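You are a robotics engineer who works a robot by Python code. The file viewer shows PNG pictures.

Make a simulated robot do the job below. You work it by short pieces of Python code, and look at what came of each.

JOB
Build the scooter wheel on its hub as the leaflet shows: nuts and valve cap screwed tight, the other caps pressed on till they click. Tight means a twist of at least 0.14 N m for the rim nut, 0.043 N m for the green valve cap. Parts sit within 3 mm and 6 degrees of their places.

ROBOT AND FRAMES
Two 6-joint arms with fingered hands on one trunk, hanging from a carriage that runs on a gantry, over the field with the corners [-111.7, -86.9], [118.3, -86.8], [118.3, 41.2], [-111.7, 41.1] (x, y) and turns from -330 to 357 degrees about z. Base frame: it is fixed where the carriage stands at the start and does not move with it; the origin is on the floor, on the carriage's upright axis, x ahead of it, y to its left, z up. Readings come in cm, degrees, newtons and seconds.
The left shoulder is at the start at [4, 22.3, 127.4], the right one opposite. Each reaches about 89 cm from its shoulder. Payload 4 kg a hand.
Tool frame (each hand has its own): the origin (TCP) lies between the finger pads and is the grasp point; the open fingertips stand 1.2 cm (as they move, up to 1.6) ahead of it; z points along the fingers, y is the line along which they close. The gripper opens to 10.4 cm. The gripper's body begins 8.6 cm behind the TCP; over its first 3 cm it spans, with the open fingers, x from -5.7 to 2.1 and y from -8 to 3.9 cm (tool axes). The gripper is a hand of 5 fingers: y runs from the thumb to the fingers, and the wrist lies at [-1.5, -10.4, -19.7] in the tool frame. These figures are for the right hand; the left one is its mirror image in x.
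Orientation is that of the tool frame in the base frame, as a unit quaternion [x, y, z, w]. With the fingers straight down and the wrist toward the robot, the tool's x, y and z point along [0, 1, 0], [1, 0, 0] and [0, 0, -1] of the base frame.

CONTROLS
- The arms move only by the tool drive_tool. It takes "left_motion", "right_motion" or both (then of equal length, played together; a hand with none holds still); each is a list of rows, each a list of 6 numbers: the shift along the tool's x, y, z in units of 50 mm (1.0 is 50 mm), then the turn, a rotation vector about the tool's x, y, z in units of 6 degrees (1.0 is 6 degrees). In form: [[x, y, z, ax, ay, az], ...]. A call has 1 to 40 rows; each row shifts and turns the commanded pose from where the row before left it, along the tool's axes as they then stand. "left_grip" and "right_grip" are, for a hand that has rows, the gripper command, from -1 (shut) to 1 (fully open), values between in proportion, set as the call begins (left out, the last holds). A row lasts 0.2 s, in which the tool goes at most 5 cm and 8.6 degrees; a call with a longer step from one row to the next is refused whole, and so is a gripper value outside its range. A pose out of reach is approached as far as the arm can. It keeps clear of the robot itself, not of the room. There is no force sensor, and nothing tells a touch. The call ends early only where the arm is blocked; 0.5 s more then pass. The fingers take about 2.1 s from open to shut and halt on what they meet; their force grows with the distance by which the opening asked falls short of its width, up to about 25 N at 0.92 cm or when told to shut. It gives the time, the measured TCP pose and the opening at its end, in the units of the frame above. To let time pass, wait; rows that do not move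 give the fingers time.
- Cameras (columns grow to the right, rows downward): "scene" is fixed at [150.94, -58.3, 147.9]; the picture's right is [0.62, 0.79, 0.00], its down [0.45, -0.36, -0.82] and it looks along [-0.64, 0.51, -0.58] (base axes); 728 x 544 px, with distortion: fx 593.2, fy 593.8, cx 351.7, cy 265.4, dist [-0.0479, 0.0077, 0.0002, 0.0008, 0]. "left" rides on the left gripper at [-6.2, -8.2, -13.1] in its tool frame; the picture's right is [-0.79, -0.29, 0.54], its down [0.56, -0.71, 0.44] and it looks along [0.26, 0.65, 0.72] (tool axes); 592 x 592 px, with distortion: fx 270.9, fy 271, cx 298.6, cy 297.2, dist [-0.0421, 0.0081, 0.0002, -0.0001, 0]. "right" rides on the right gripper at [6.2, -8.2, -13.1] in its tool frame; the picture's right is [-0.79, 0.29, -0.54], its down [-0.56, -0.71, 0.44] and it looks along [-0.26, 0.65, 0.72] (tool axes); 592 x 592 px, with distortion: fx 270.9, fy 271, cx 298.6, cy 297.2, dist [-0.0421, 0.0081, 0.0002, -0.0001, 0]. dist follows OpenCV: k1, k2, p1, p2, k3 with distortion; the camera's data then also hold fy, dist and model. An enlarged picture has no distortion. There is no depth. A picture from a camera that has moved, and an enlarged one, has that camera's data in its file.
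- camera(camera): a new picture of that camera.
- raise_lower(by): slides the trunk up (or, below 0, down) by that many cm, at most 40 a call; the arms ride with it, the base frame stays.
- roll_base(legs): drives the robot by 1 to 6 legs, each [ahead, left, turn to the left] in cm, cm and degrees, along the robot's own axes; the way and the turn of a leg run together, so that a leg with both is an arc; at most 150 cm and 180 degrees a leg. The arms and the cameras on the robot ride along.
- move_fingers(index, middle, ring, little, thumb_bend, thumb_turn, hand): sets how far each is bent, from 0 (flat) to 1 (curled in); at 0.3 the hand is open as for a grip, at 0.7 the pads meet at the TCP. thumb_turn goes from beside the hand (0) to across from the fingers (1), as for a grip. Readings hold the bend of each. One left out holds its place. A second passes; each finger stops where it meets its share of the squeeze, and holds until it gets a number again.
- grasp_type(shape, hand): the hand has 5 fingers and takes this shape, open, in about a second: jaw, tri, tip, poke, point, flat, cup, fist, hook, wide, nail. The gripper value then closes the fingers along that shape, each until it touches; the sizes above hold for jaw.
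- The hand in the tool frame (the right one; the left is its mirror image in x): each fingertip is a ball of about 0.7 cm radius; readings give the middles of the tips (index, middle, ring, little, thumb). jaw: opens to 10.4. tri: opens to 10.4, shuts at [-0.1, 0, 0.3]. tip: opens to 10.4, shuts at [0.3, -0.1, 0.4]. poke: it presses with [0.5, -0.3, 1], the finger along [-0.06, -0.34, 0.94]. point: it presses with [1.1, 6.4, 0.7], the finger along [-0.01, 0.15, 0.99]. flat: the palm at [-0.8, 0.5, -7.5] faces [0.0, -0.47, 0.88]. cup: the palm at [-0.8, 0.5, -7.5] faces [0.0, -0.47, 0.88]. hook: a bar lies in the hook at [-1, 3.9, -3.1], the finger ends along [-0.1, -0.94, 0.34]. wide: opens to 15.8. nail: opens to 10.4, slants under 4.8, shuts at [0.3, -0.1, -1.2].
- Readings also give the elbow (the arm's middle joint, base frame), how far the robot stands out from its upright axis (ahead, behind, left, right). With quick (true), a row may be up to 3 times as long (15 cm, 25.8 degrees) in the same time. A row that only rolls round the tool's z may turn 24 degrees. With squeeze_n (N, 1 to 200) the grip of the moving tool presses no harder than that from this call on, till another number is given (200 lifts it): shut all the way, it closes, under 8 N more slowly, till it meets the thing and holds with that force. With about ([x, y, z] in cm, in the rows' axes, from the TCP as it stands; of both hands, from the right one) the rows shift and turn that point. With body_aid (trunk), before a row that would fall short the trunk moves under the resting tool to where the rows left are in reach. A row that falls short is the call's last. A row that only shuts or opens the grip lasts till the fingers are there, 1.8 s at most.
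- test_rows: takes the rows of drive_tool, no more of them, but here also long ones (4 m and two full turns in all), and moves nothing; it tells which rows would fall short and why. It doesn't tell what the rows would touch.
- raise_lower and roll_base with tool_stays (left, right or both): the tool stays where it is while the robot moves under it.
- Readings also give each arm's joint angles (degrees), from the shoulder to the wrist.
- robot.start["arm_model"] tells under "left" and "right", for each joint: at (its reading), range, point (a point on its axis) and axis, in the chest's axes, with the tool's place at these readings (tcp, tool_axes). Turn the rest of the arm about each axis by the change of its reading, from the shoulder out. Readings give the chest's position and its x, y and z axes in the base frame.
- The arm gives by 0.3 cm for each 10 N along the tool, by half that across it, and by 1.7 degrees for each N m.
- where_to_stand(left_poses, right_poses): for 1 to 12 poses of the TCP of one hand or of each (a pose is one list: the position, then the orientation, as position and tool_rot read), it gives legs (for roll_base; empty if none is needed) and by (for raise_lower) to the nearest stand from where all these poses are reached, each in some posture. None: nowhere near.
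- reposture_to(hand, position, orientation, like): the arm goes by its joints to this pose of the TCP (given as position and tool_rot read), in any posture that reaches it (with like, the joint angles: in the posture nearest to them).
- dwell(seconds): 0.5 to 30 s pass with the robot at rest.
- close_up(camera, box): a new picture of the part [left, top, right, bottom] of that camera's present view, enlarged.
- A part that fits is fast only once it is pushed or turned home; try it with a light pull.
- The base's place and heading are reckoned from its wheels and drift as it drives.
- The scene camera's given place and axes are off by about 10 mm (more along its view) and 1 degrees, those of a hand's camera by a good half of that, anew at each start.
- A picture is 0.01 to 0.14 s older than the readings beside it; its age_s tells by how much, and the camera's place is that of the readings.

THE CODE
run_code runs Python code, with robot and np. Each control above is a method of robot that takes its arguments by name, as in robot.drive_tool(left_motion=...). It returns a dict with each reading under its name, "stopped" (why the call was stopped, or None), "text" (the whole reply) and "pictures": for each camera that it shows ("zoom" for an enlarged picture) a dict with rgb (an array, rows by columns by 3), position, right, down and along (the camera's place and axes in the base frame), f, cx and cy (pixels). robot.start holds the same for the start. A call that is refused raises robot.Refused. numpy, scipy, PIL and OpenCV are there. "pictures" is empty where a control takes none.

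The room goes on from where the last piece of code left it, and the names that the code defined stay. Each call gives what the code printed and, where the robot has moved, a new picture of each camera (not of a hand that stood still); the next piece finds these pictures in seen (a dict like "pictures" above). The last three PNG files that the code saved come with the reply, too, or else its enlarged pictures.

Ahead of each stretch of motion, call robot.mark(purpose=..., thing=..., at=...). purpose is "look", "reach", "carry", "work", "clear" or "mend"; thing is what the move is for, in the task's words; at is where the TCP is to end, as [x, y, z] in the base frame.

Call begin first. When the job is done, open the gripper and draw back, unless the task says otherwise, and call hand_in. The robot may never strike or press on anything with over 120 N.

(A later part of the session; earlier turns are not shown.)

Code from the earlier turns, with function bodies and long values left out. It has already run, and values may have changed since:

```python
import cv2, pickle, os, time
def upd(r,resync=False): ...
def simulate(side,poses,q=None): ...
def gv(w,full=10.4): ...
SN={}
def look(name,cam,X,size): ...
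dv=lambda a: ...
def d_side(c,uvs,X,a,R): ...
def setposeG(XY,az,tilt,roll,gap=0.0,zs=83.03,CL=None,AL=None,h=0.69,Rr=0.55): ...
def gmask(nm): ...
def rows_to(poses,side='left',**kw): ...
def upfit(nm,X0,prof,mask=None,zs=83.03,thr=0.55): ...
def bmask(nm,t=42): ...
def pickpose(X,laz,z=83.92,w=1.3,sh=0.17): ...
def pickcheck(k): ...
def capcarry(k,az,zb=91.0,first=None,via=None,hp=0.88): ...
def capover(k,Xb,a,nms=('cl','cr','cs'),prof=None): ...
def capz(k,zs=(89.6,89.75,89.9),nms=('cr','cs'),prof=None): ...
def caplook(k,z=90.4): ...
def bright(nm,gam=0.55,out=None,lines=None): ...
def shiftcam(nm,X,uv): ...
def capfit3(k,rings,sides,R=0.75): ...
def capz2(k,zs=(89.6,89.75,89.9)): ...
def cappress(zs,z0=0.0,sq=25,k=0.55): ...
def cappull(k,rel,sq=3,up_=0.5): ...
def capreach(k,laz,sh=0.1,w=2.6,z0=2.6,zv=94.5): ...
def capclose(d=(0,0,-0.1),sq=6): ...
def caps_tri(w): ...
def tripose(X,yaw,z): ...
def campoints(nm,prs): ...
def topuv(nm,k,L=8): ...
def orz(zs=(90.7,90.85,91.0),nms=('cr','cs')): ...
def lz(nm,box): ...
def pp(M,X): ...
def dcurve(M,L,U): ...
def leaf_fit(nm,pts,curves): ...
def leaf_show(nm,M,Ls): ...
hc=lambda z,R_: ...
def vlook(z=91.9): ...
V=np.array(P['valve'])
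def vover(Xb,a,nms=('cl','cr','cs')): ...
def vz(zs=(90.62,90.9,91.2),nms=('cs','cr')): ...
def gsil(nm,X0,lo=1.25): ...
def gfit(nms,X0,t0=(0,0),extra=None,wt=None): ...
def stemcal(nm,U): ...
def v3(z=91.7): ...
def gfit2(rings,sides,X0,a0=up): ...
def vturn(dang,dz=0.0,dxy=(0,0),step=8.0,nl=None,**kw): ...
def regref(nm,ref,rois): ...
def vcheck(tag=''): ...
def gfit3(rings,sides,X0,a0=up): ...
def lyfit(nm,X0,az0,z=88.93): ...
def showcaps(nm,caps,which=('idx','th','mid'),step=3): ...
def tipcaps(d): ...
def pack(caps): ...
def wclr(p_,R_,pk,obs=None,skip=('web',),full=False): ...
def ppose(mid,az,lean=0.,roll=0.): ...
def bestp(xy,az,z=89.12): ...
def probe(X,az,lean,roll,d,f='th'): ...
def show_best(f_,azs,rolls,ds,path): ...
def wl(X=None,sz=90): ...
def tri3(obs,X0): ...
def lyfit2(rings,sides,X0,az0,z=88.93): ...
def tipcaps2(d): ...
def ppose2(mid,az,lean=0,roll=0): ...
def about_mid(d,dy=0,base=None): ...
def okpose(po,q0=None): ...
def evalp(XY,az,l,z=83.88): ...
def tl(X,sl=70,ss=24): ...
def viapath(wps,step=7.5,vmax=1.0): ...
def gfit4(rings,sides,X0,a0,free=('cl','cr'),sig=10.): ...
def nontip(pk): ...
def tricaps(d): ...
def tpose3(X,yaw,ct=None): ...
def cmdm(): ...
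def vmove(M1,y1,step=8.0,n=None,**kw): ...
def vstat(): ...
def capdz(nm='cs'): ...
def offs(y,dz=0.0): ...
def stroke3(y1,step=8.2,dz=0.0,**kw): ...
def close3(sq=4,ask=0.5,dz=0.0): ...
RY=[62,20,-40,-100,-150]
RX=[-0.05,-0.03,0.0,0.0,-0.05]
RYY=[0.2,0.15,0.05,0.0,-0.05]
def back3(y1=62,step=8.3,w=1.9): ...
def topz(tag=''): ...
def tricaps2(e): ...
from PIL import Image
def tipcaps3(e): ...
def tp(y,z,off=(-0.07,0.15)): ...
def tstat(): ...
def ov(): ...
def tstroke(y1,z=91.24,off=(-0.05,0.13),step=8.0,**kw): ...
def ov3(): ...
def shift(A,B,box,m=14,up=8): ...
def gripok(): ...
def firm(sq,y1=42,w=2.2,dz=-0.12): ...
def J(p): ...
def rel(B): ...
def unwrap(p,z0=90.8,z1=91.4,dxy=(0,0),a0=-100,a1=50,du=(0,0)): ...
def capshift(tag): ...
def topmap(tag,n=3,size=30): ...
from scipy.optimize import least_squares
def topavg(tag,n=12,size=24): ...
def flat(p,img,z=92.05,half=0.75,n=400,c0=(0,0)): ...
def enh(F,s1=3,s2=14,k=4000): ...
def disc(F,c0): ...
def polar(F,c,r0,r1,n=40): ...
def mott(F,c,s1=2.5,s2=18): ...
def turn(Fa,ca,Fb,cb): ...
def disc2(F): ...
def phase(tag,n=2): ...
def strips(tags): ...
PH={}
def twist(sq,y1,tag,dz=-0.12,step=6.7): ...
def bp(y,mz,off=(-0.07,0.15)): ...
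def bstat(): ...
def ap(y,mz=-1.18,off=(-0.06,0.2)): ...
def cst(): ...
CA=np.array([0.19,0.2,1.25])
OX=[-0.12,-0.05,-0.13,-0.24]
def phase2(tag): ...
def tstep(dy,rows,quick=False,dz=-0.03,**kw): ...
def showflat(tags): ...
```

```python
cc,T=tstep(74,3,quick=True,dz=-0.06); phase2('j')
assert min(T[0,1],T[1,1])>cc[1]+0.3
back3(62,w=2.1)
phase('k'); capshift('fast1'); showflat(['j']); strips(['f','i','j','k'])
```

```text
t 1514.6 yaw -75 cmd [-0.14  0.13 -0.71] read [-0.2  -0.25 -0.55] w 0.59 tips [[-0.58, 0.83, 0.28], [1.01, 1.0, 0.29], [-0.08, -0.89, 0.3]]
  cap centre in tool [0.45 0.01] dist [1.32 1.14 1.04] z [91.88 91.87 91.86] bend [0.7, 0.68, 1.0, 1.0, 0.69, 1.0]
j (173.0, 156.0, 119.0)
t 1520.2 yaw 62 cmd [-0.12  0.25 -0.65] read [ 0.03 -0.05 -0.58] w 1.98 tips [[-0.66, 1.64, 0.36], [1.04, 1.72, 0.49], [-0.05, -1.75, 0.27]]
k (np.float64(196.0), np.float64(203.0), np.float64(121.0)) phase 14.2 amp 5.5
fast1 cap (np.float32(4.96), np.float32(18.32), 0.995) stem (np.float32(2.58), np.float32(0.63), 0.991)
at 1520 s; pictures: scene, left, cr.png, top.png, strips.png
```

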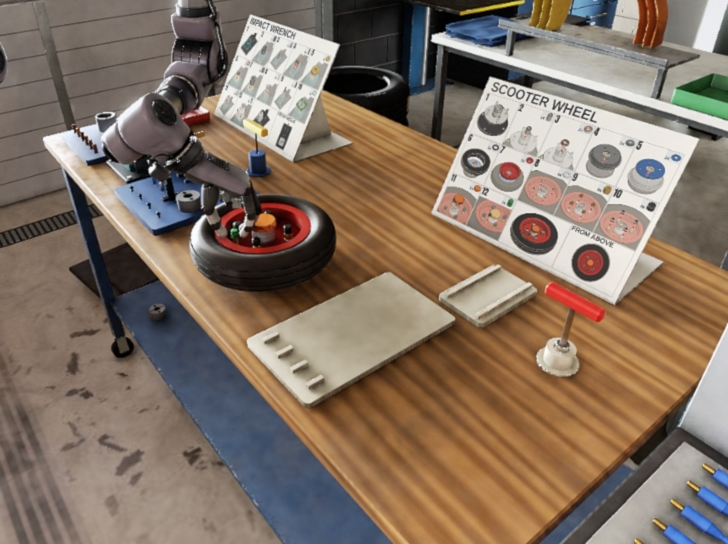

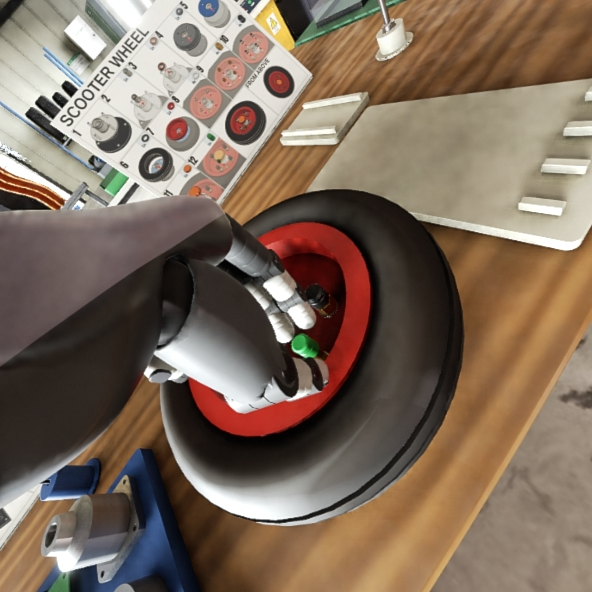

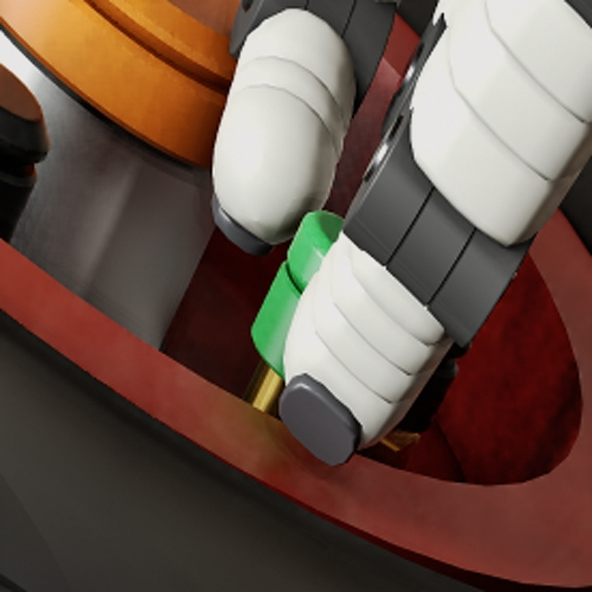

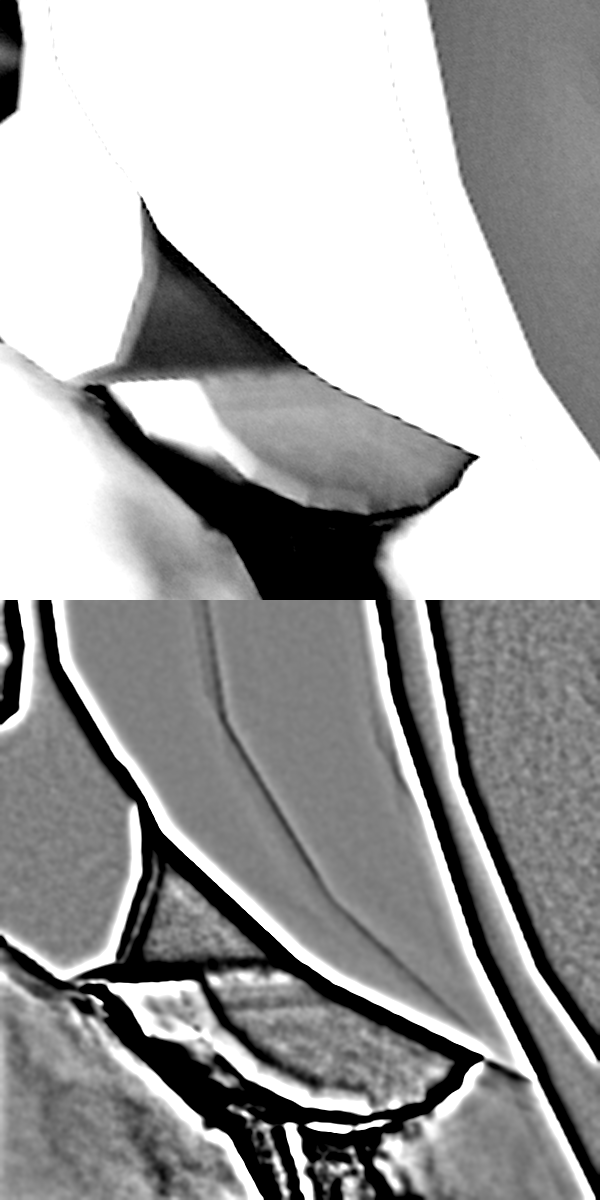

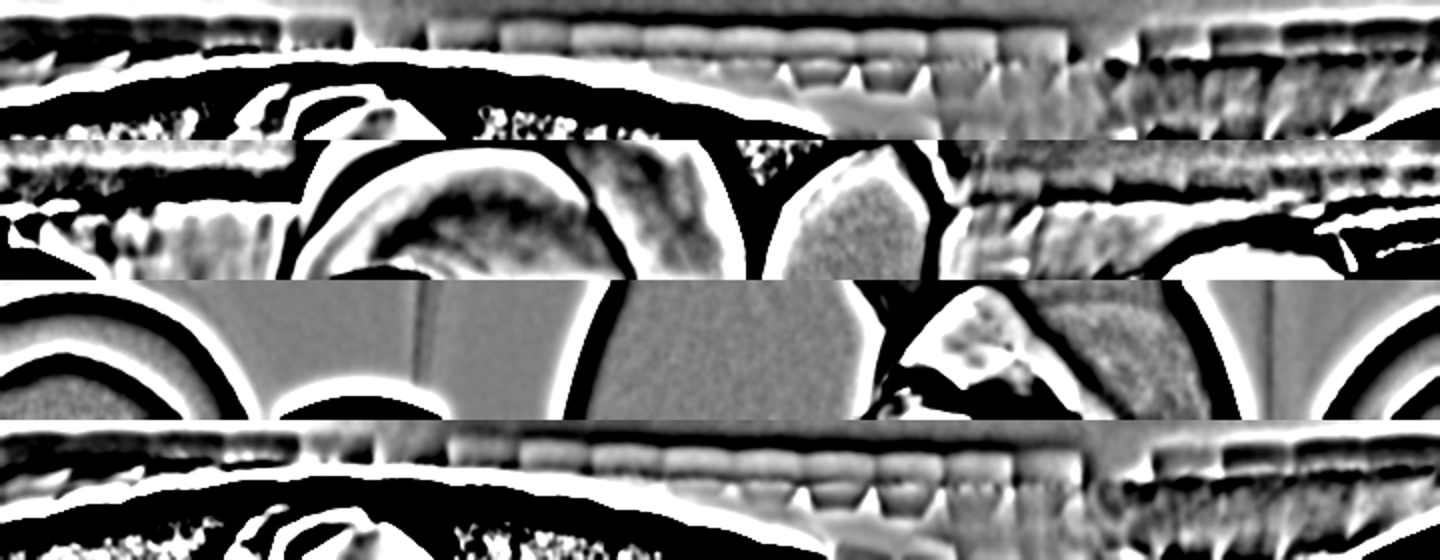

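```python
robot.mark(purpose='work',thing='screw the green valve cap tight',at=[67.8,-19.1,91.9])
def dp(y,dz=-0.14,dx=0.04,dy=0.0):
    p_,R_=tpose3(offs(y,dz),y,CA); return p_+R_@np.array([dx,dy,0]),R_
rows_to([dp(62)],squeeze_n=20); cst()
upd(robot.move_fingers(index=0.69,middle=0.69,thumb_bend=0.685,hand='left')); cst()
phase2('l'); strips(['k','l']); look('cs','scene',np.r_[V[:2],91.7],22)
```

```text
t 1520.7 yaw 62 cmd [-0.16  0.27 -0.79] read [ 0.05 -0.07 -0.73] w 1.98 tips [[-0.66, 1.64, 0.36], [0.98, 1.69, 0.3], [-0.12, -1.84, 0.25]]
  cap centre in tool [0.27 0.24] dist [1.68 1.61 2.12] z [91.62 91.68 91.73] bend [0.62, 0.63, 0.95, 0.96, 0.63, 1.0]
t 1521.7 yaw 62 cmd [-0.16  0.27 -0.79] read [ 0.08 -0.02 -0.7 ] w 0.56 tips [[-0.64, 0.87, 0.57], [0.94, 1.02, 0.54], [-0.15, -1.1, 0.31]]
  cap centre in tool [0.27 0.18] dist [1.14 1.08 1.34] z [91.43 91.47 91.71] bend [0.68, 0.66, 0.95, 0.96, 0.68, 1.0]
l (192.0, 175.0, 119.0)
at 1525 s; pictures: scene, left, t_l.png, strips.png, cs.png
```

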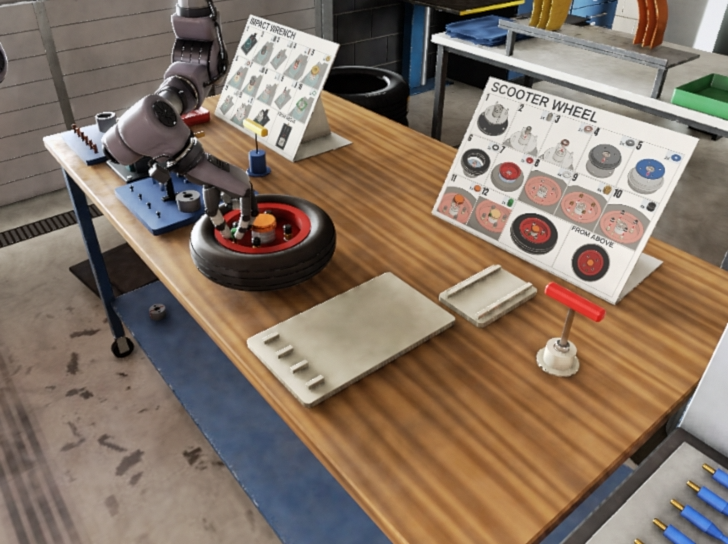

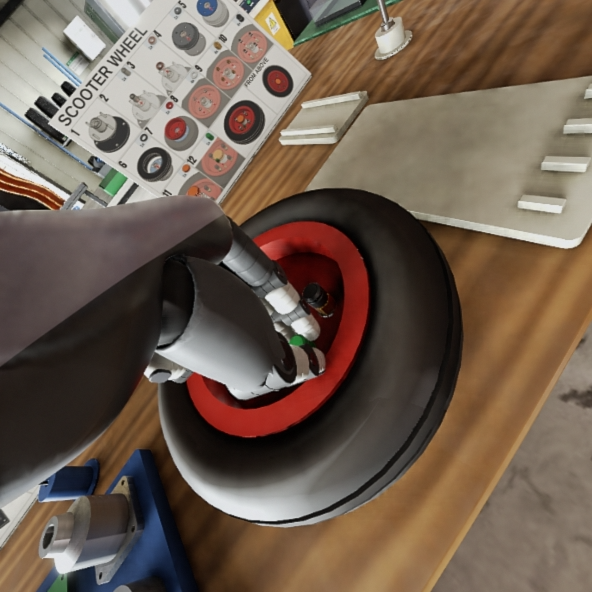

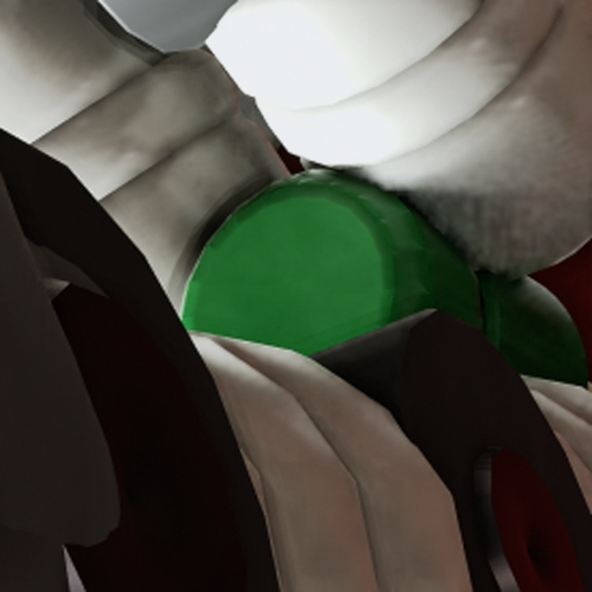

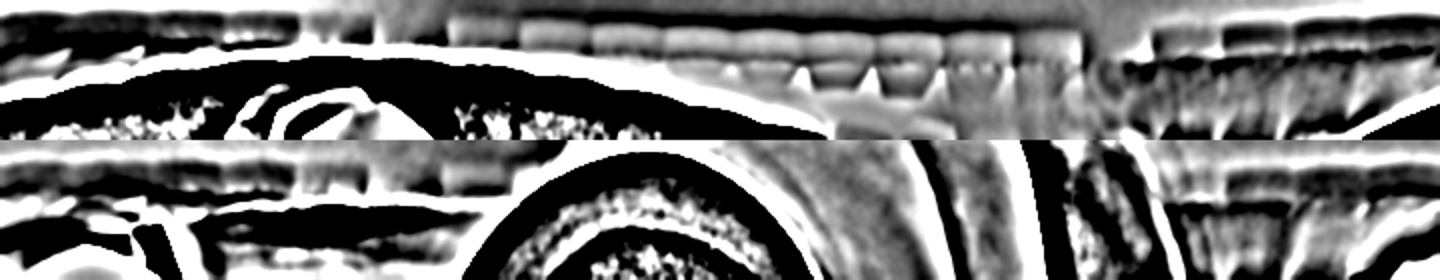

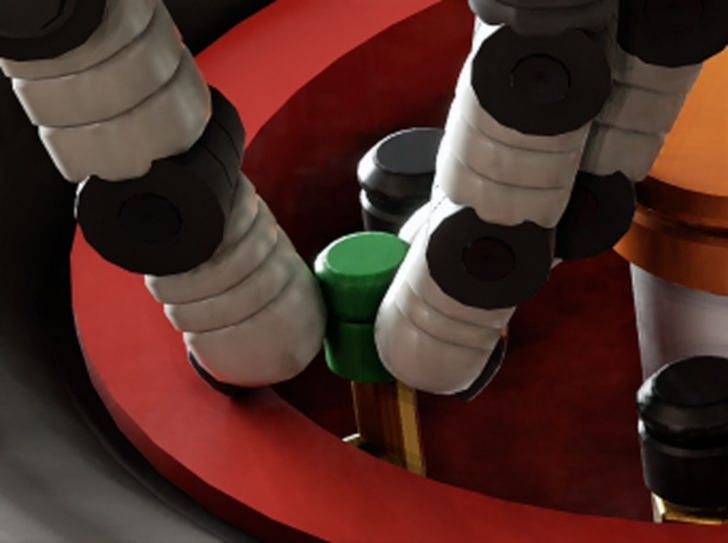

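```python
ims=[]
for i in range(3):
    p=look('cs','scene',np.r_[V[:2],91.7],22); ims.append(p['rgb'][200:500,250:500])
    print([(nm,shift(SN['fast1']['rgb'],p['rgb'],b)) for nm,b in (('captop',(330,228,395,275)),('stem',(335,405,440,470)),('nutd',(640,360,710,500)))])
Image.fromarray(np.hstack([SN['fast1']['rgb'][200:500,250:500]]+ims)).resize((1500,450)).save('cmp.png')
look('cr','right',np.r_[V[:2],91.4],22); look('cl','left',V,70)
```

```text
[('captop', (np.float32(-2.87), np.float32(-4.17), 0.992)), ('stem', (np.float32(-3.24), np.float32(-4.06), 0.967)), ('nutd', (np.float32(0.05), np.float32(0.27), 0.964))]
[('captop', (np.float32(-2.88), np.float32(-4.17), 0.992)), ('stem', (np.float32(-3.24), np.float32(-4.06), 0.967)), ('nutd', (np.float32(0.04), np.float32(0.27), 0.964))]
[('captop', (np.float32(-2.88), np.float32(-4.17), 0.992)), ('stem', (np.float32(-3.24), np.float32(-4.06), 0.967)), ('nutd', (np.float32(0.04), np.float32(0.27), 0.964))]
at 1525 s; pictures: cmp.png, cr.png, cl.png
```

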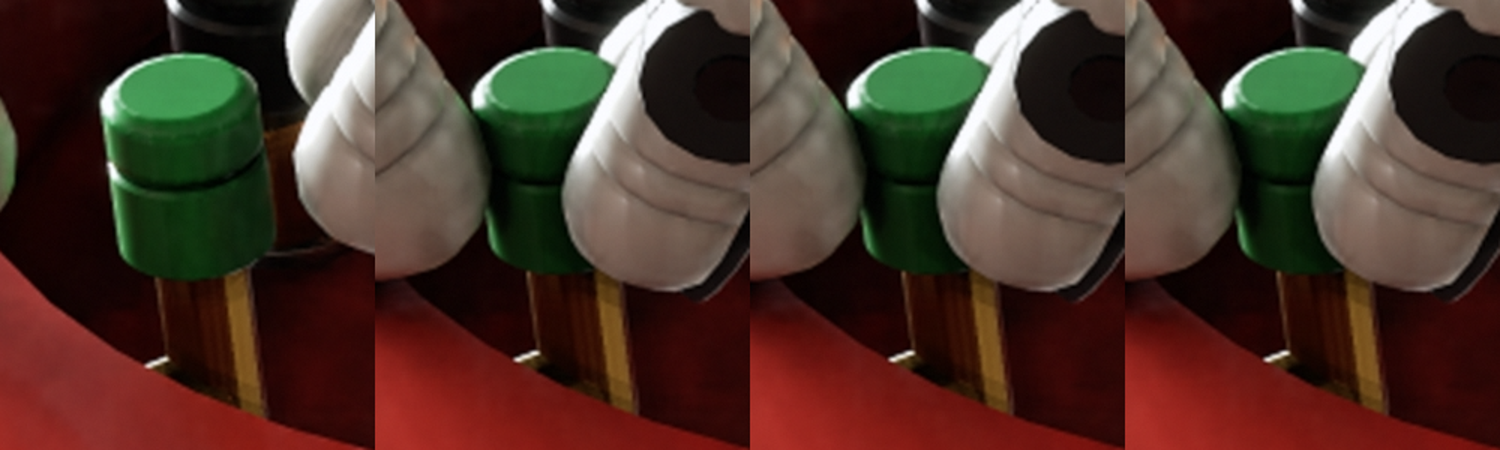

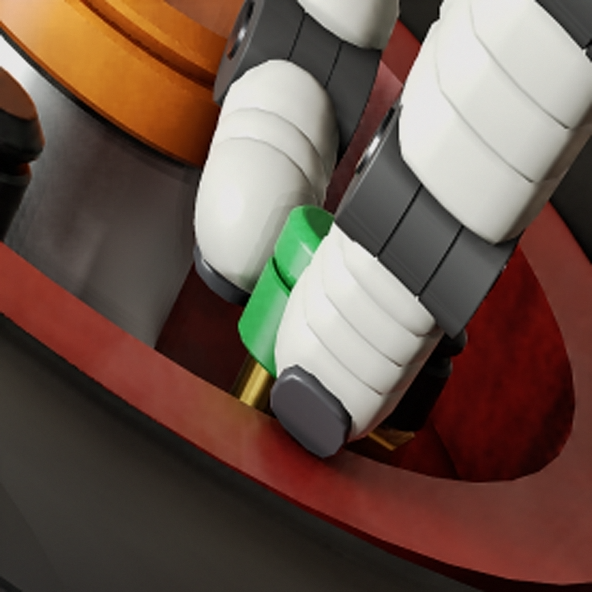

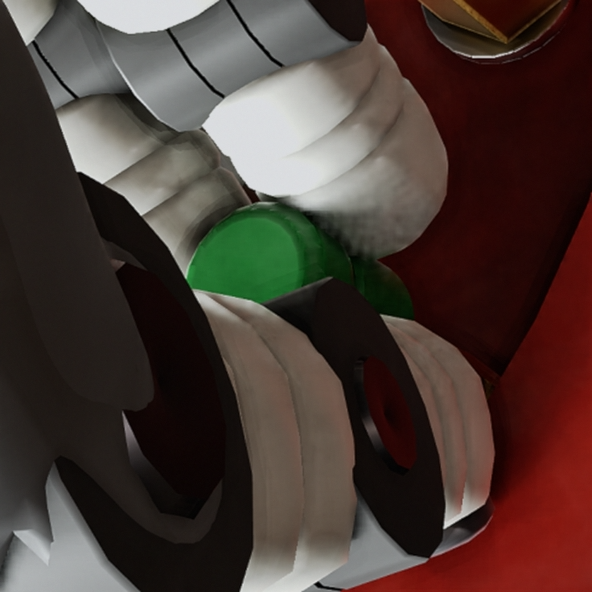

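```python
def quickpic(tag):
    p=dict(look('t_'+tag,'left',np.r_[V[:2],92.05],24)); a=p['rgb'].astype(np.float32); p['avg']=a/a[:,:,1].mean()*110; SN['t_'+tag]=p
def okgrip(cc,T): return min(T[0,1],T[1,1])>cc[1]+0.2
upd(robot.move_fingers(index=0.70,middle=0.70,thumb_bend=0.715,hand='left')); cc,T=cst(); quickpic('m')
if okgrip(cc,T):
    rows_to([dp(y) for y in (54.5,47)]); cc,T=cst(); quickpic('n')
if okgrip(cc,T):
    rows_to([dp(y,dz=-0.1) for y in (23,-1,-25)],quick=True); cc,T=cst(); quickpic('o')
if okgrip(cc,T):
    rows_to([dp(y,dz=-0.05) for y in (-45,-55)],quick=True,left_grip=gv(2.0),squeeze_n=20); cc,T=cst(); quickpic('p')
    print('released')
showflat([t for t in 'mn' if 't_'+t in SN])
```

```text
t 1525.9 yaw 62 cmd [-0.16  0.27 -0.79] read [-0.15 -0.31 -0.73] w 0.12 tips [[-0.63, 0.89, 0.38], [0.99, 0.83, 0.49], [-0.1, -0.71, 0.35]]
  cap centre in tool [0.2  0.54] dist [0.9  0.84 1.29] z [91.59 91.49 91.63] bend [0.68, 0.7, 0.95, 0.96, 0.71, 1.0]
t 1527.3 yaw 47 cmd [-0.13  0.27 -0.79] read [-0.25 -0.31 -0.71] w 0.12 tips [[-0.63, 0.89, 0.38], [0.99, 0.83, 0.49], [-0.1, -0.71, 0.35]]
  cap centre in tool [0.22 0.59] dist [0.9  0.81 1.34] z [91.61 91.51 91.65] bend [0.69, 0.7, 0.95, 0.96, 0.7, 1.0]
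t 1530.0 yaw -25 cmd [-0.06  0.24 -0.75] read [-0.49  0.27 -0.8 ] w 0.17 tips [[-0.64, 0.91, 0.35], [0.99, 0.83, 0.49], [-0.1, -0.71, 0.35]]
  cap centre in tool [0.15 0.76] dist [0.81 0.84 1.49] z [91.55 91.42 91.56] bend [0.68, 0.69, 0.95, 0.96, 0.7, 1.0]
at 1531 s; pictures: scene, left, t_n.png, t_o.png, top.png
```

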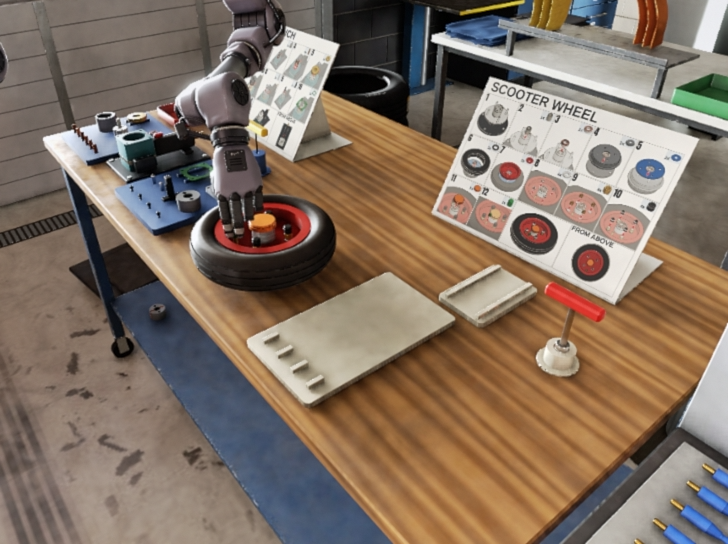

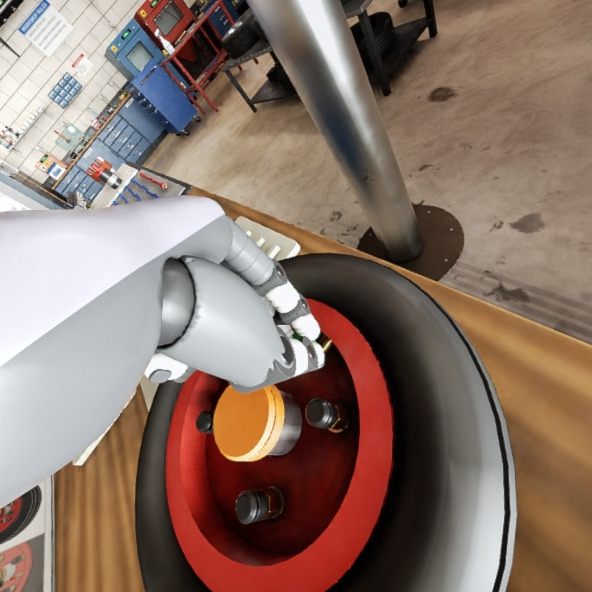

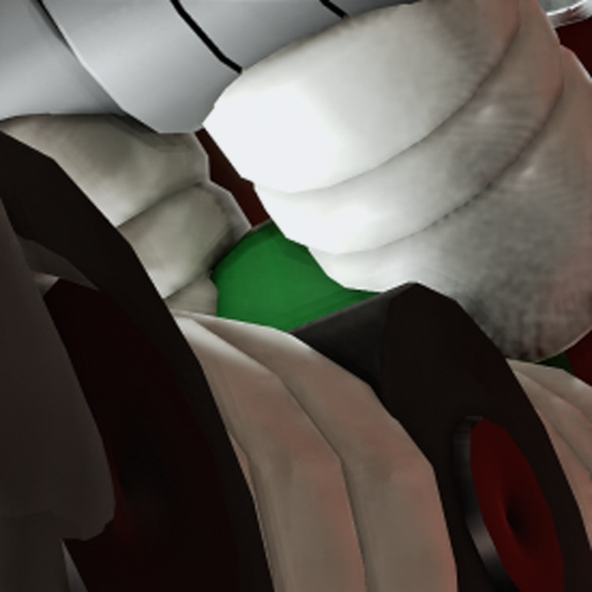

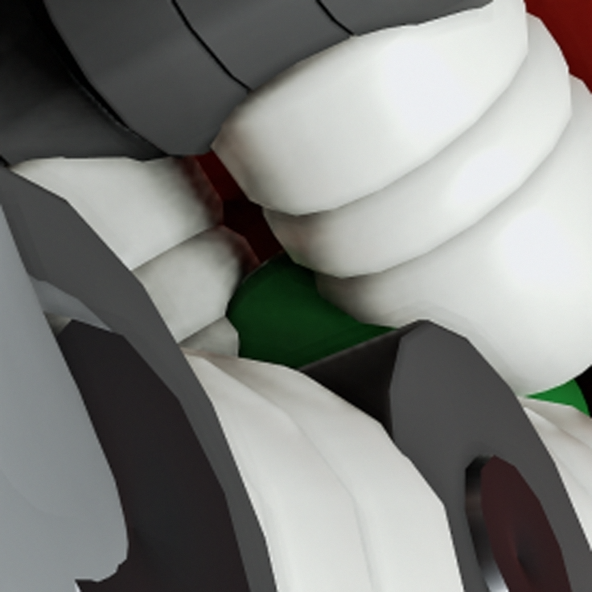

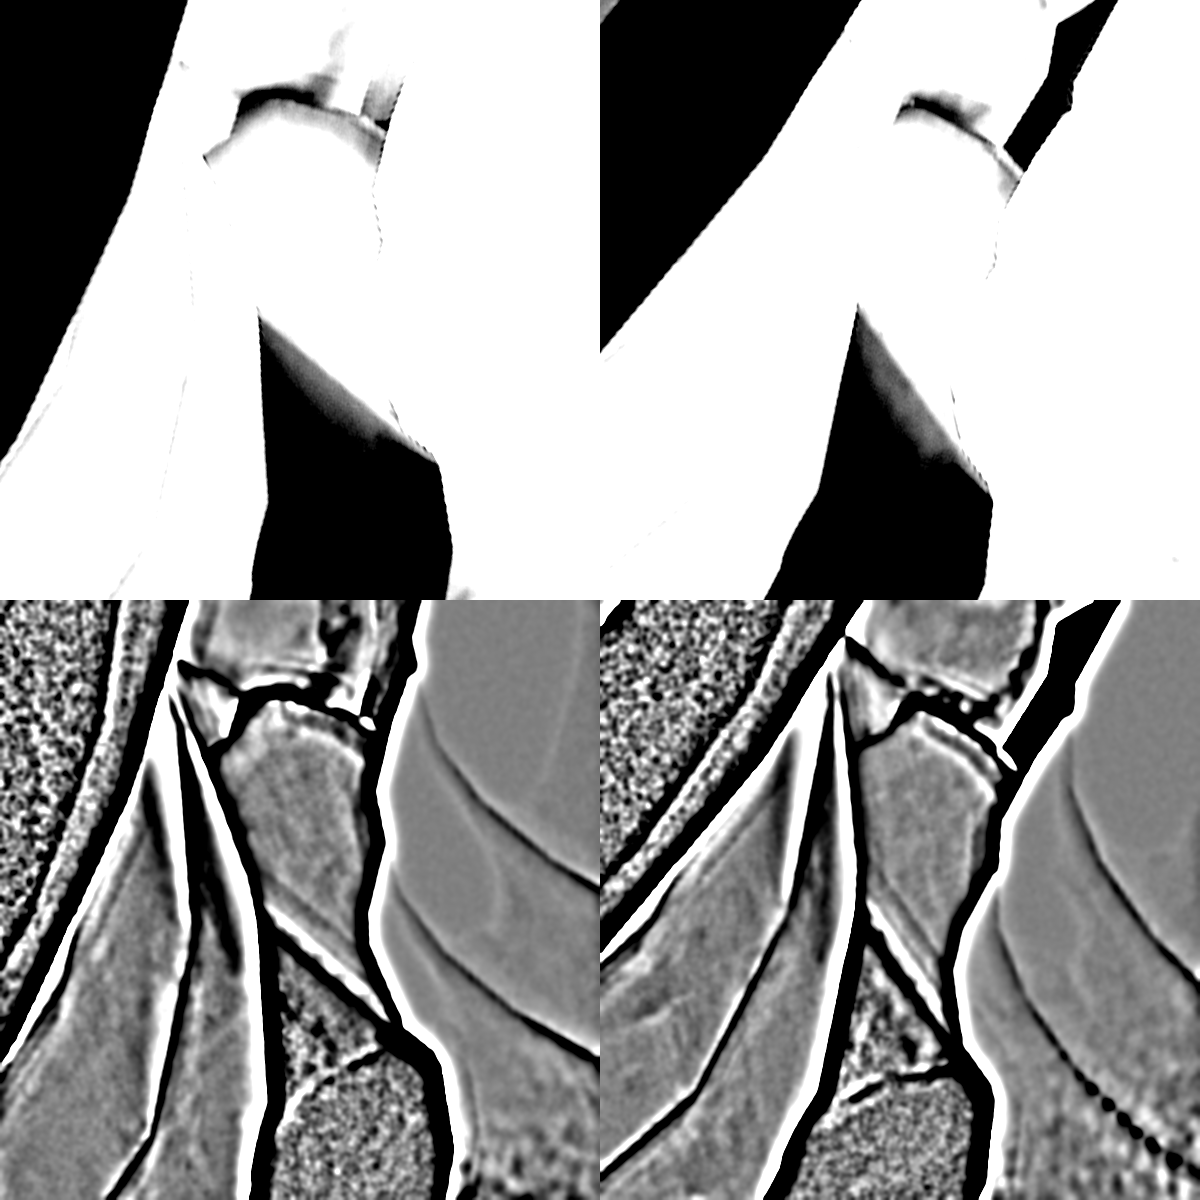

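```python
rows_to([dp(-45,dz=0.05),dp(-62,dz=0.2),dp(-68,dz=0.25)],quick=True,left_grip=gv(2.0),squeeze_n=20); cc,T=cst()
assert min(T[0,1],T[1,1])>1.4 and abs(cc[1]-0.2)<0.5
M0,y0=cmdm(); n=17; wt=np.ones(n); wt[0]=wt[-1]=0.5; ps=[]
for t in np.cumsum(wt)/wt.sum():
    y=y0+(62-y0)*t; f=lambda v:np.interp(-y,-np.array(RY,float),v); s_=min(1,abs(y-y0)/20); e_=min(1,abs(62-y)/25)
    M=V+[f(RX)-0.05,f(RYY),-0.3]+0.12*dv(y); M=M0*(1-s_)+M*s_; M=(offs(62)+[-0.05,0,0])*(1-e_)+M*e_; ps.append(tpose3(M,y,CA))
rows_to(ps); cst()
phase('q'); capshift('deep1'); strips(['k','q'])
print([(nm,shift(SN['fast1']['rgb'],SN['deep1']['rgb'],b)) for nm,b in (('cap',(325,232,425,385)),('elbow',(338,430,366,452)),('stem',(335,405,440,470)),('nutd',(640,360,710,500)))])
```

```text
t 1532.0 yaw -68 cmd [-0.1   0.16 -0.4 ] read [ 0.01 -0.14 -0.38] w 1.82 tips [[-0.73, 1.77, 0.42], [1.03, 1.73, 0.33], [0.01, -1.81, 0.23]]
  cap centre in tool [0.23 0.07] dist [1.95 1.84 1.89] z [91.91 92.01 92.1 ] bend [0.62, 0.62, 0.95, 0.96, 0.64, 1.0]
t 1535.9 yaw 62 cmd [-0.17  0.25 -0.65] read [ 0.1  -0.1  -0.65] w 1.82 tips [[-0.73, 1.77, 0.42], [1.03, 1.73, 0.33], [0.01, -1.81, 0.23]]
  cap centre in tool [0.32 0.24] dist [1.85 1.64 2.08] z [91.64 91.74 91.83] bend [0.62, 0.62, 0.95, 0.96, 0.63, 1.0]
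q (np.float64(174.0), np.float64(210.0), np.float64(119.0)) phase 5.4 amp 3.2
deep1 cap (np.float32(2.83), np.float32(14.75), 0.996) stem (np.float32(0.1), np.float32(-3.1), 0.99)
[('cap', (np.float32(-1.99), np.float32(-3.63), 0.995)), ('elbow', (np.float32(-2.5), np.float32(-4.1), 0.988)), ('stem', (np.float32(-2.49), np.float32(-3.92), 0.992)), ('nutd', (np.float32(-0.05), np.float32(-0.16), 0.988))]
at 1536 s; pictures: scene, left, cs.png, cr.png, strips.png
```

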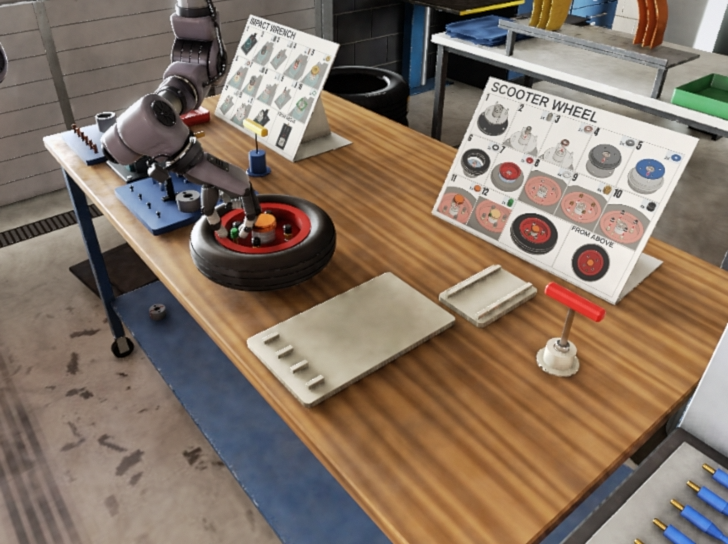

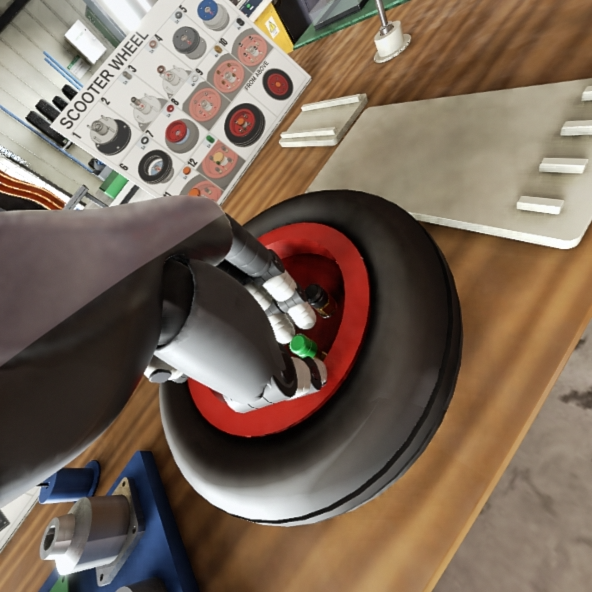

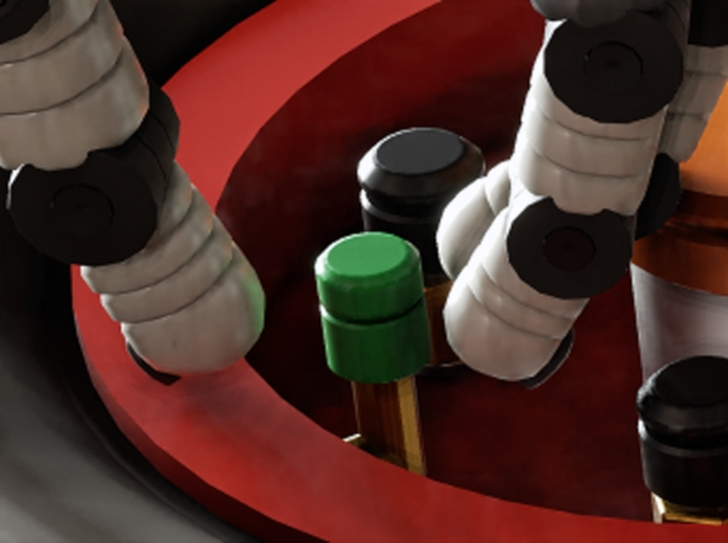

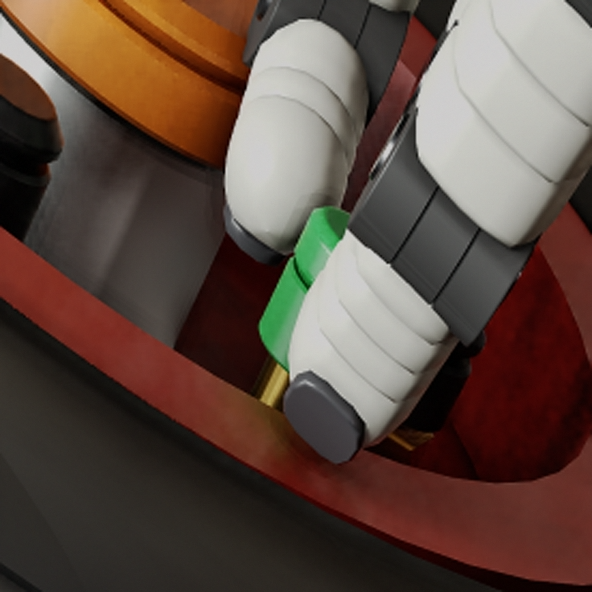

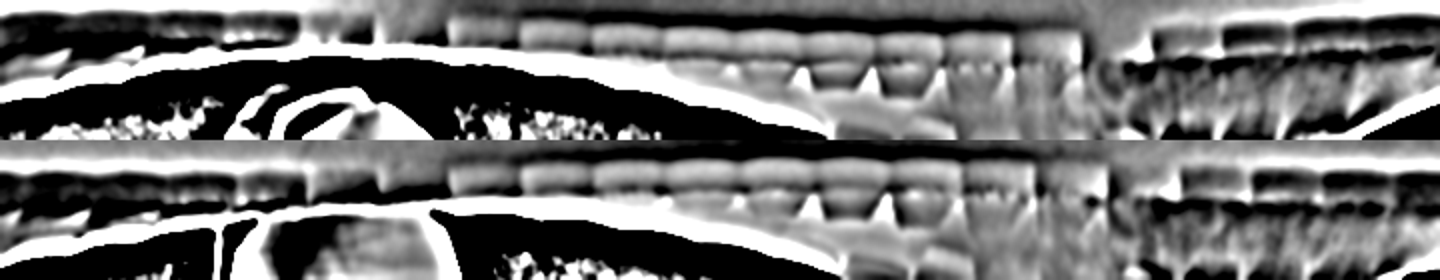

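```python
def refine(F,c):
    c=list(c)
    for it in range(4):
        P=cv2.GaussianBlur(np.log(polar(F,c,0.88,1.1,45)+5),(0,0),sigmaX=6,sigmaY=1.5); g=np.abs(np.diff(P,axis=0)); g=g/(g.max(0)+1e-9); A=np.radians(np.arange(0,360,0.5)); rr=np.linspace(0.88,1.1,45)[:-1]*c[2]
        raw=np.abs(np.diff(P,axis=0)); first=np.array([np.argmax(raw[:,i]>max(0.004,0.35*min(raw[:,i].max(),0.02))) for i in range(720)]); r=rr[first]
        f=least_squares(lambda x:x[0]+x[1]*np.cos(A)+x[2]*np.sin(A)-r,[np.median(r),0,0],loss='cauchy',f_scale=1.0).x; c[0]+=f[1]; c[1]-=f[2]
    return (c[0],c[1],119.0)
def ph3(tag):
    F,c=PH[tag][:2]; c=refine(F,c); P=np.log(polar(F,c,1.03,1.12,10)+5).mean(0); P=P-np.convolve(np.r_[P[-18:],P,P[:18]],np.ones(37)/37,'valid'); f=np.fft.rfft(np.clip(P,-0.03,0.03)); PH[tag]=(F,c,f)
    print(tag,np.round(c,1),'phase %.1f'%((np.degrees(-np.angle(f[20]))/20)%18),'amp %.1f'%abs(f[20]))
for t in 'fkq': ph3(t)
OX=[x-0.05 for x in OX]
robot.mark(purpose='work',thing='screw the green valve cap tight',at=[67.6,-18.7,92.0])
rows_to([dp(62,dy=0.1)],squeeze_n=20); cst()
upd(robot.move_fingers(index=0.695,middle=0.695,thumb_bend=0.70,hand='left')); cc,T=cst()
ok=lambda cc,T:min(T[0,1],T[1,1])>cc[1]-0.05
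if ok(cc,T):
    rows_to([dp(62,dy=0.45)]); cst()
    upd(robot.move_fingers(thumb_bend=0.74,hand='left')); cc,T=cst(); quickpic('r')
if ok(cc,T):
    rows_to([dp(y,dz=-0.12,dy=0.5) for y in (37,12,-13,-38)],quick=True); cc,T=cst(); quickpic('s')
if ok(cc,T):
    rows_to([dp(-58,dz=0.05,dy=0.25),dp(-72,dz=0.2),dp(-76,dz=0.25)],quick=True,left_grip=gv(2.0),squeeze_n=20); cc,T=cst(); print('released')
```

```text
f [211.9 184.4 119. ] phase 13.5 amp 0.9
k [192.8 206.7 119. ] phase 16.7 amp 1.3
q [176.8 208.6 119. ] phase 0.5 amp 0.7
t 1536.5 yaw 62 cmd [-0.16  0.36 -0.79] read [ 0.06  0.02 -0.61] w 1.83 tips [[-0.73, 1.77, 0.42], [1.04, 1.61, 0.34], [0.01, -1.81, 0.23]]
  cap centre in tool [0.23 0.16] dist [1.88 1.66 1.98] z [91.68 91.76 91.87] bend [0.62, 0.64, 0.95, 0.96, 0.63, 1.0]
t 1537.8 yaw 62 cmd [-0.16  0.36 -0.79] read [ 0.08  0.07 -0.83] w 0.41 tips [[-0.54, 0.94, 0.38], [0.97, 1.06, 0.43], [-0.09, -0.87, 0.28]]
  cap centre in tool [0.23 0.1 ] dist [1.13 1.21 1.02] z [91.5  91.45 91.6 ] bend [0.68, 0.67, 0.95, 0.96, 0.69, 1.0]
t 1538.7 yaw 62 cmd [ 0.01  0.67 -0.79] read [ 0.14  0.1  -0.47] w 0.44 tips [[-0.54, 0.94, 0.38], [1.02, 1.01, 0.39], [-0.26, -0.98, 0.4]]
  cap centre in tool [0.27 0.05] dist [1.2  1.22 1.16] z [91.86 91.85 91.84] bend [0.68, 0.68, 0.95, 0.96, 0.69, 1.0]
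t 1540.0 yaw 62 cmd [ 0.01  0.67 -0.79] read [ 0.39  0.06 -0.77] w 0.0 tips [[-0.6, 1.07, 0.42], [1.02, 1.01, 0.39], [-0.62, -0.01, 0.05]]
  cap centre in tool [ 0.5  -0.03] dist [1.56 1.16 1.12] z [91.52 91.55 91.89] bend [0.67, 0.68, 0.95, 0.96, 0.73, 0.99]
t 1541.3 yaw -38 cmd [ 0.27 -0.09 -0.77] read [ 0.25 -0.65 -0.75] w 0.0 tips [[-0.6, 1.07, 0.42], [1.02, 1.01, 0.39], [-0.51, -0.07, -0.03]]
  cap centre in tool [ 0.55 -0.39] dist [1.86 1.48 1.1 ] z [91.54 91.57 91.99] bend [0.68, 0.68, 0.95, 0.96, 0.74, 1.0]
t 1542.6 yaw -76 cmd [-0.16  0.14 -0.4 ] read [-0.05 -0.22 -0.21] w 2.1 tips [[-0.72, 1.76, 0.4], [1.02, 1.77, 0.41], [-0.06, -1.81, 0.38]]
  cap centre in tool [ 0.29 -0.  ] dist [2.03 1.92 1.84] z [92.1  92.09 92.12] bend [0.62, 0.62, 0.95, 0.96, 0.62, 1.0]
released
at 1543 s; pictures: scene, left, t_r.png, t_s.png
```

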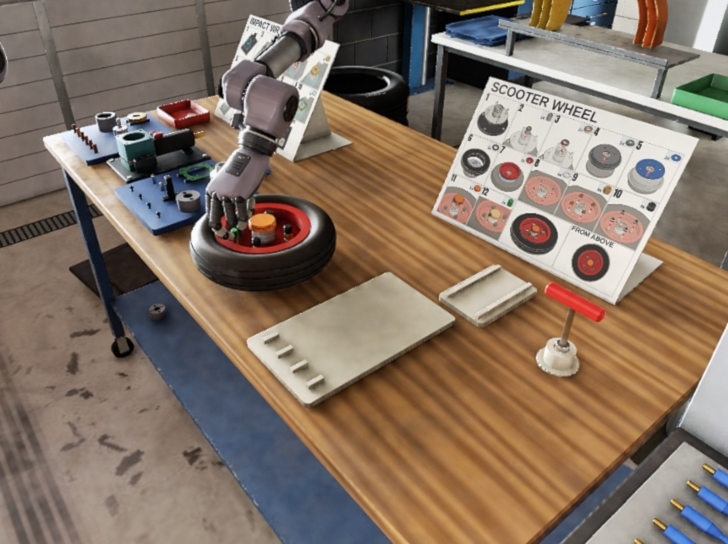

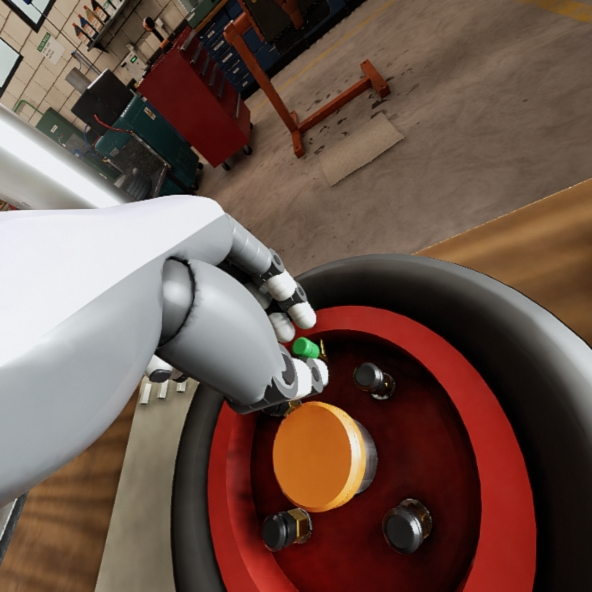

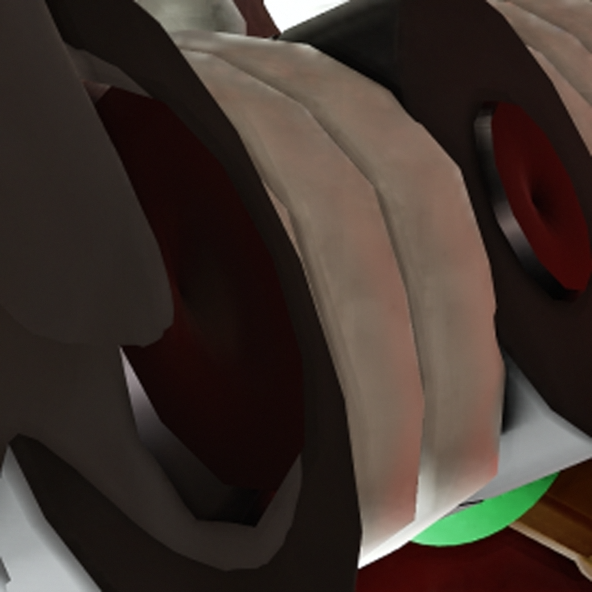

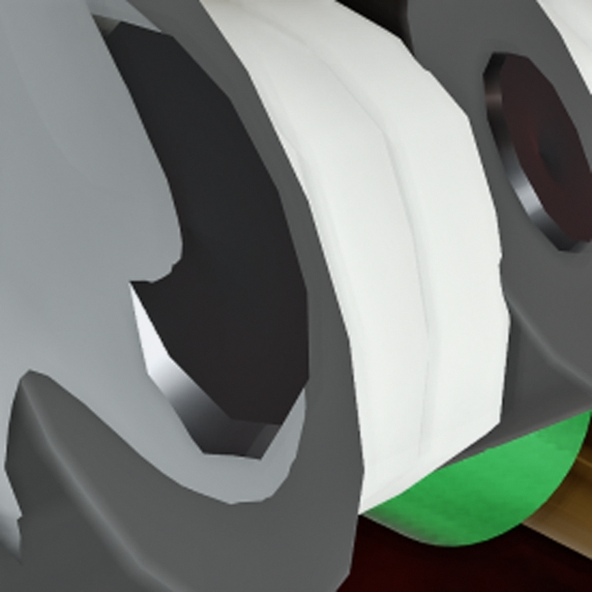

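```python
def swingback(y1=62):
    M0,y0=cmdm(); n=int(np.ceil((y1-y0)/8.3))+1; wt=np.ones(n); wt[0]=wt[-1]=0.5; ps=[]
    for t in np.cumsum(wt)/wt.sum():
        y=y0+(y1-y0)*t; f=lambda v:np.interp(-y,-np.array(RY,float),v); s_=min(1,abs(y-y0)/20); e_=min(1,abs(y1-y)/25)
        M=V+[f(RX)-0.05,f(RYY),-0.3]+0.12*dv(y); M=M0*(1-s_)+M*s_; M=offs(y1)*(1-e_)+M*e_; ps.append(tpose3(M,y,CA))
    rows_to(ps); return cst()
def rel(tag,ref='fast1'):
    o={nm:np.array(shift(SN[ref]['rgb'],SN[tag]['rgb'],b)[:2],float) for nm,b in (('cap',(325,232,425,385)),('elbow',(338,430,366,452)),('stem',(335,405,440,470)))}
    print(tag,{k:v.round(2).tolist() for k,v in o.items()},'cap minus elbow %.2f'%(o['cap'][1]-o['elbow'][1]))
swingback()
phase('t'); capshift('deep2'); rel('deep2'); rel('deep1'); rel('slow1'); rel('preS'); rel('preT')
for t in 'fkq': PH[t]=(PH[t][0],disc2(PH[t][0]),None)
strips(['k','q','t'])
```

```text
t 1546.5 yaw 62 cmd [-0.17  0.25 -0.65] read [-0.05 -0.06 -0.54] w 2.1 tips [[-0.72, 1.76, 0.4], [1.02, 1.77, 0.41], [-0.06, -1.81, 0.38]]
  cap centre in tool [0.18 0.27] dist [1.74 1.72 2.09] z [91.77 91.76 91.79] bend [0.62, 0.62, 0.95, 0.96, 0.62, 1.0]
t (np.float64(176.0), np.float64(163.0), np.float64(120.0)) phase 7.6 amp 0.8
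deep2 cap (np.float32(4.21), np.float32(14.78), 0.997) stem (np.float32(1.54), np.float32(-3.17), 0.989)
deep2 {'cap': [-0.61, -3.57], 'elbow': [-0.98, -3.95], 'stem': [-1.07, -3.84]} cap minus elbow 0.38
deep1 {'cap': [-1.99, -3.63], 'elbow': [-2.5, -4.1], 'stem': [-2.49, -3.92]} cap minus elbow 0.47
slow1 {'cap': [0.02, -0.18], 'elbow': [0.15, 0.09], 'stem': [0.1, 0.07]} cap minus elbow -0.27
preS {'cap': [-0.03, -2.23], 'elbow': [0.59, -0.03], 'stem': [0.39, 0.21]} cap minus elbow -2.20
preT {'cap': [-0.15, -0.88], 'elbow': [-0.26, -0.28], 'stem': [-0.15, -0.27]} cap minus elbow -0.60
at 1547 s; pictures: scene, left, cs.png, cr.png, strips.png
```

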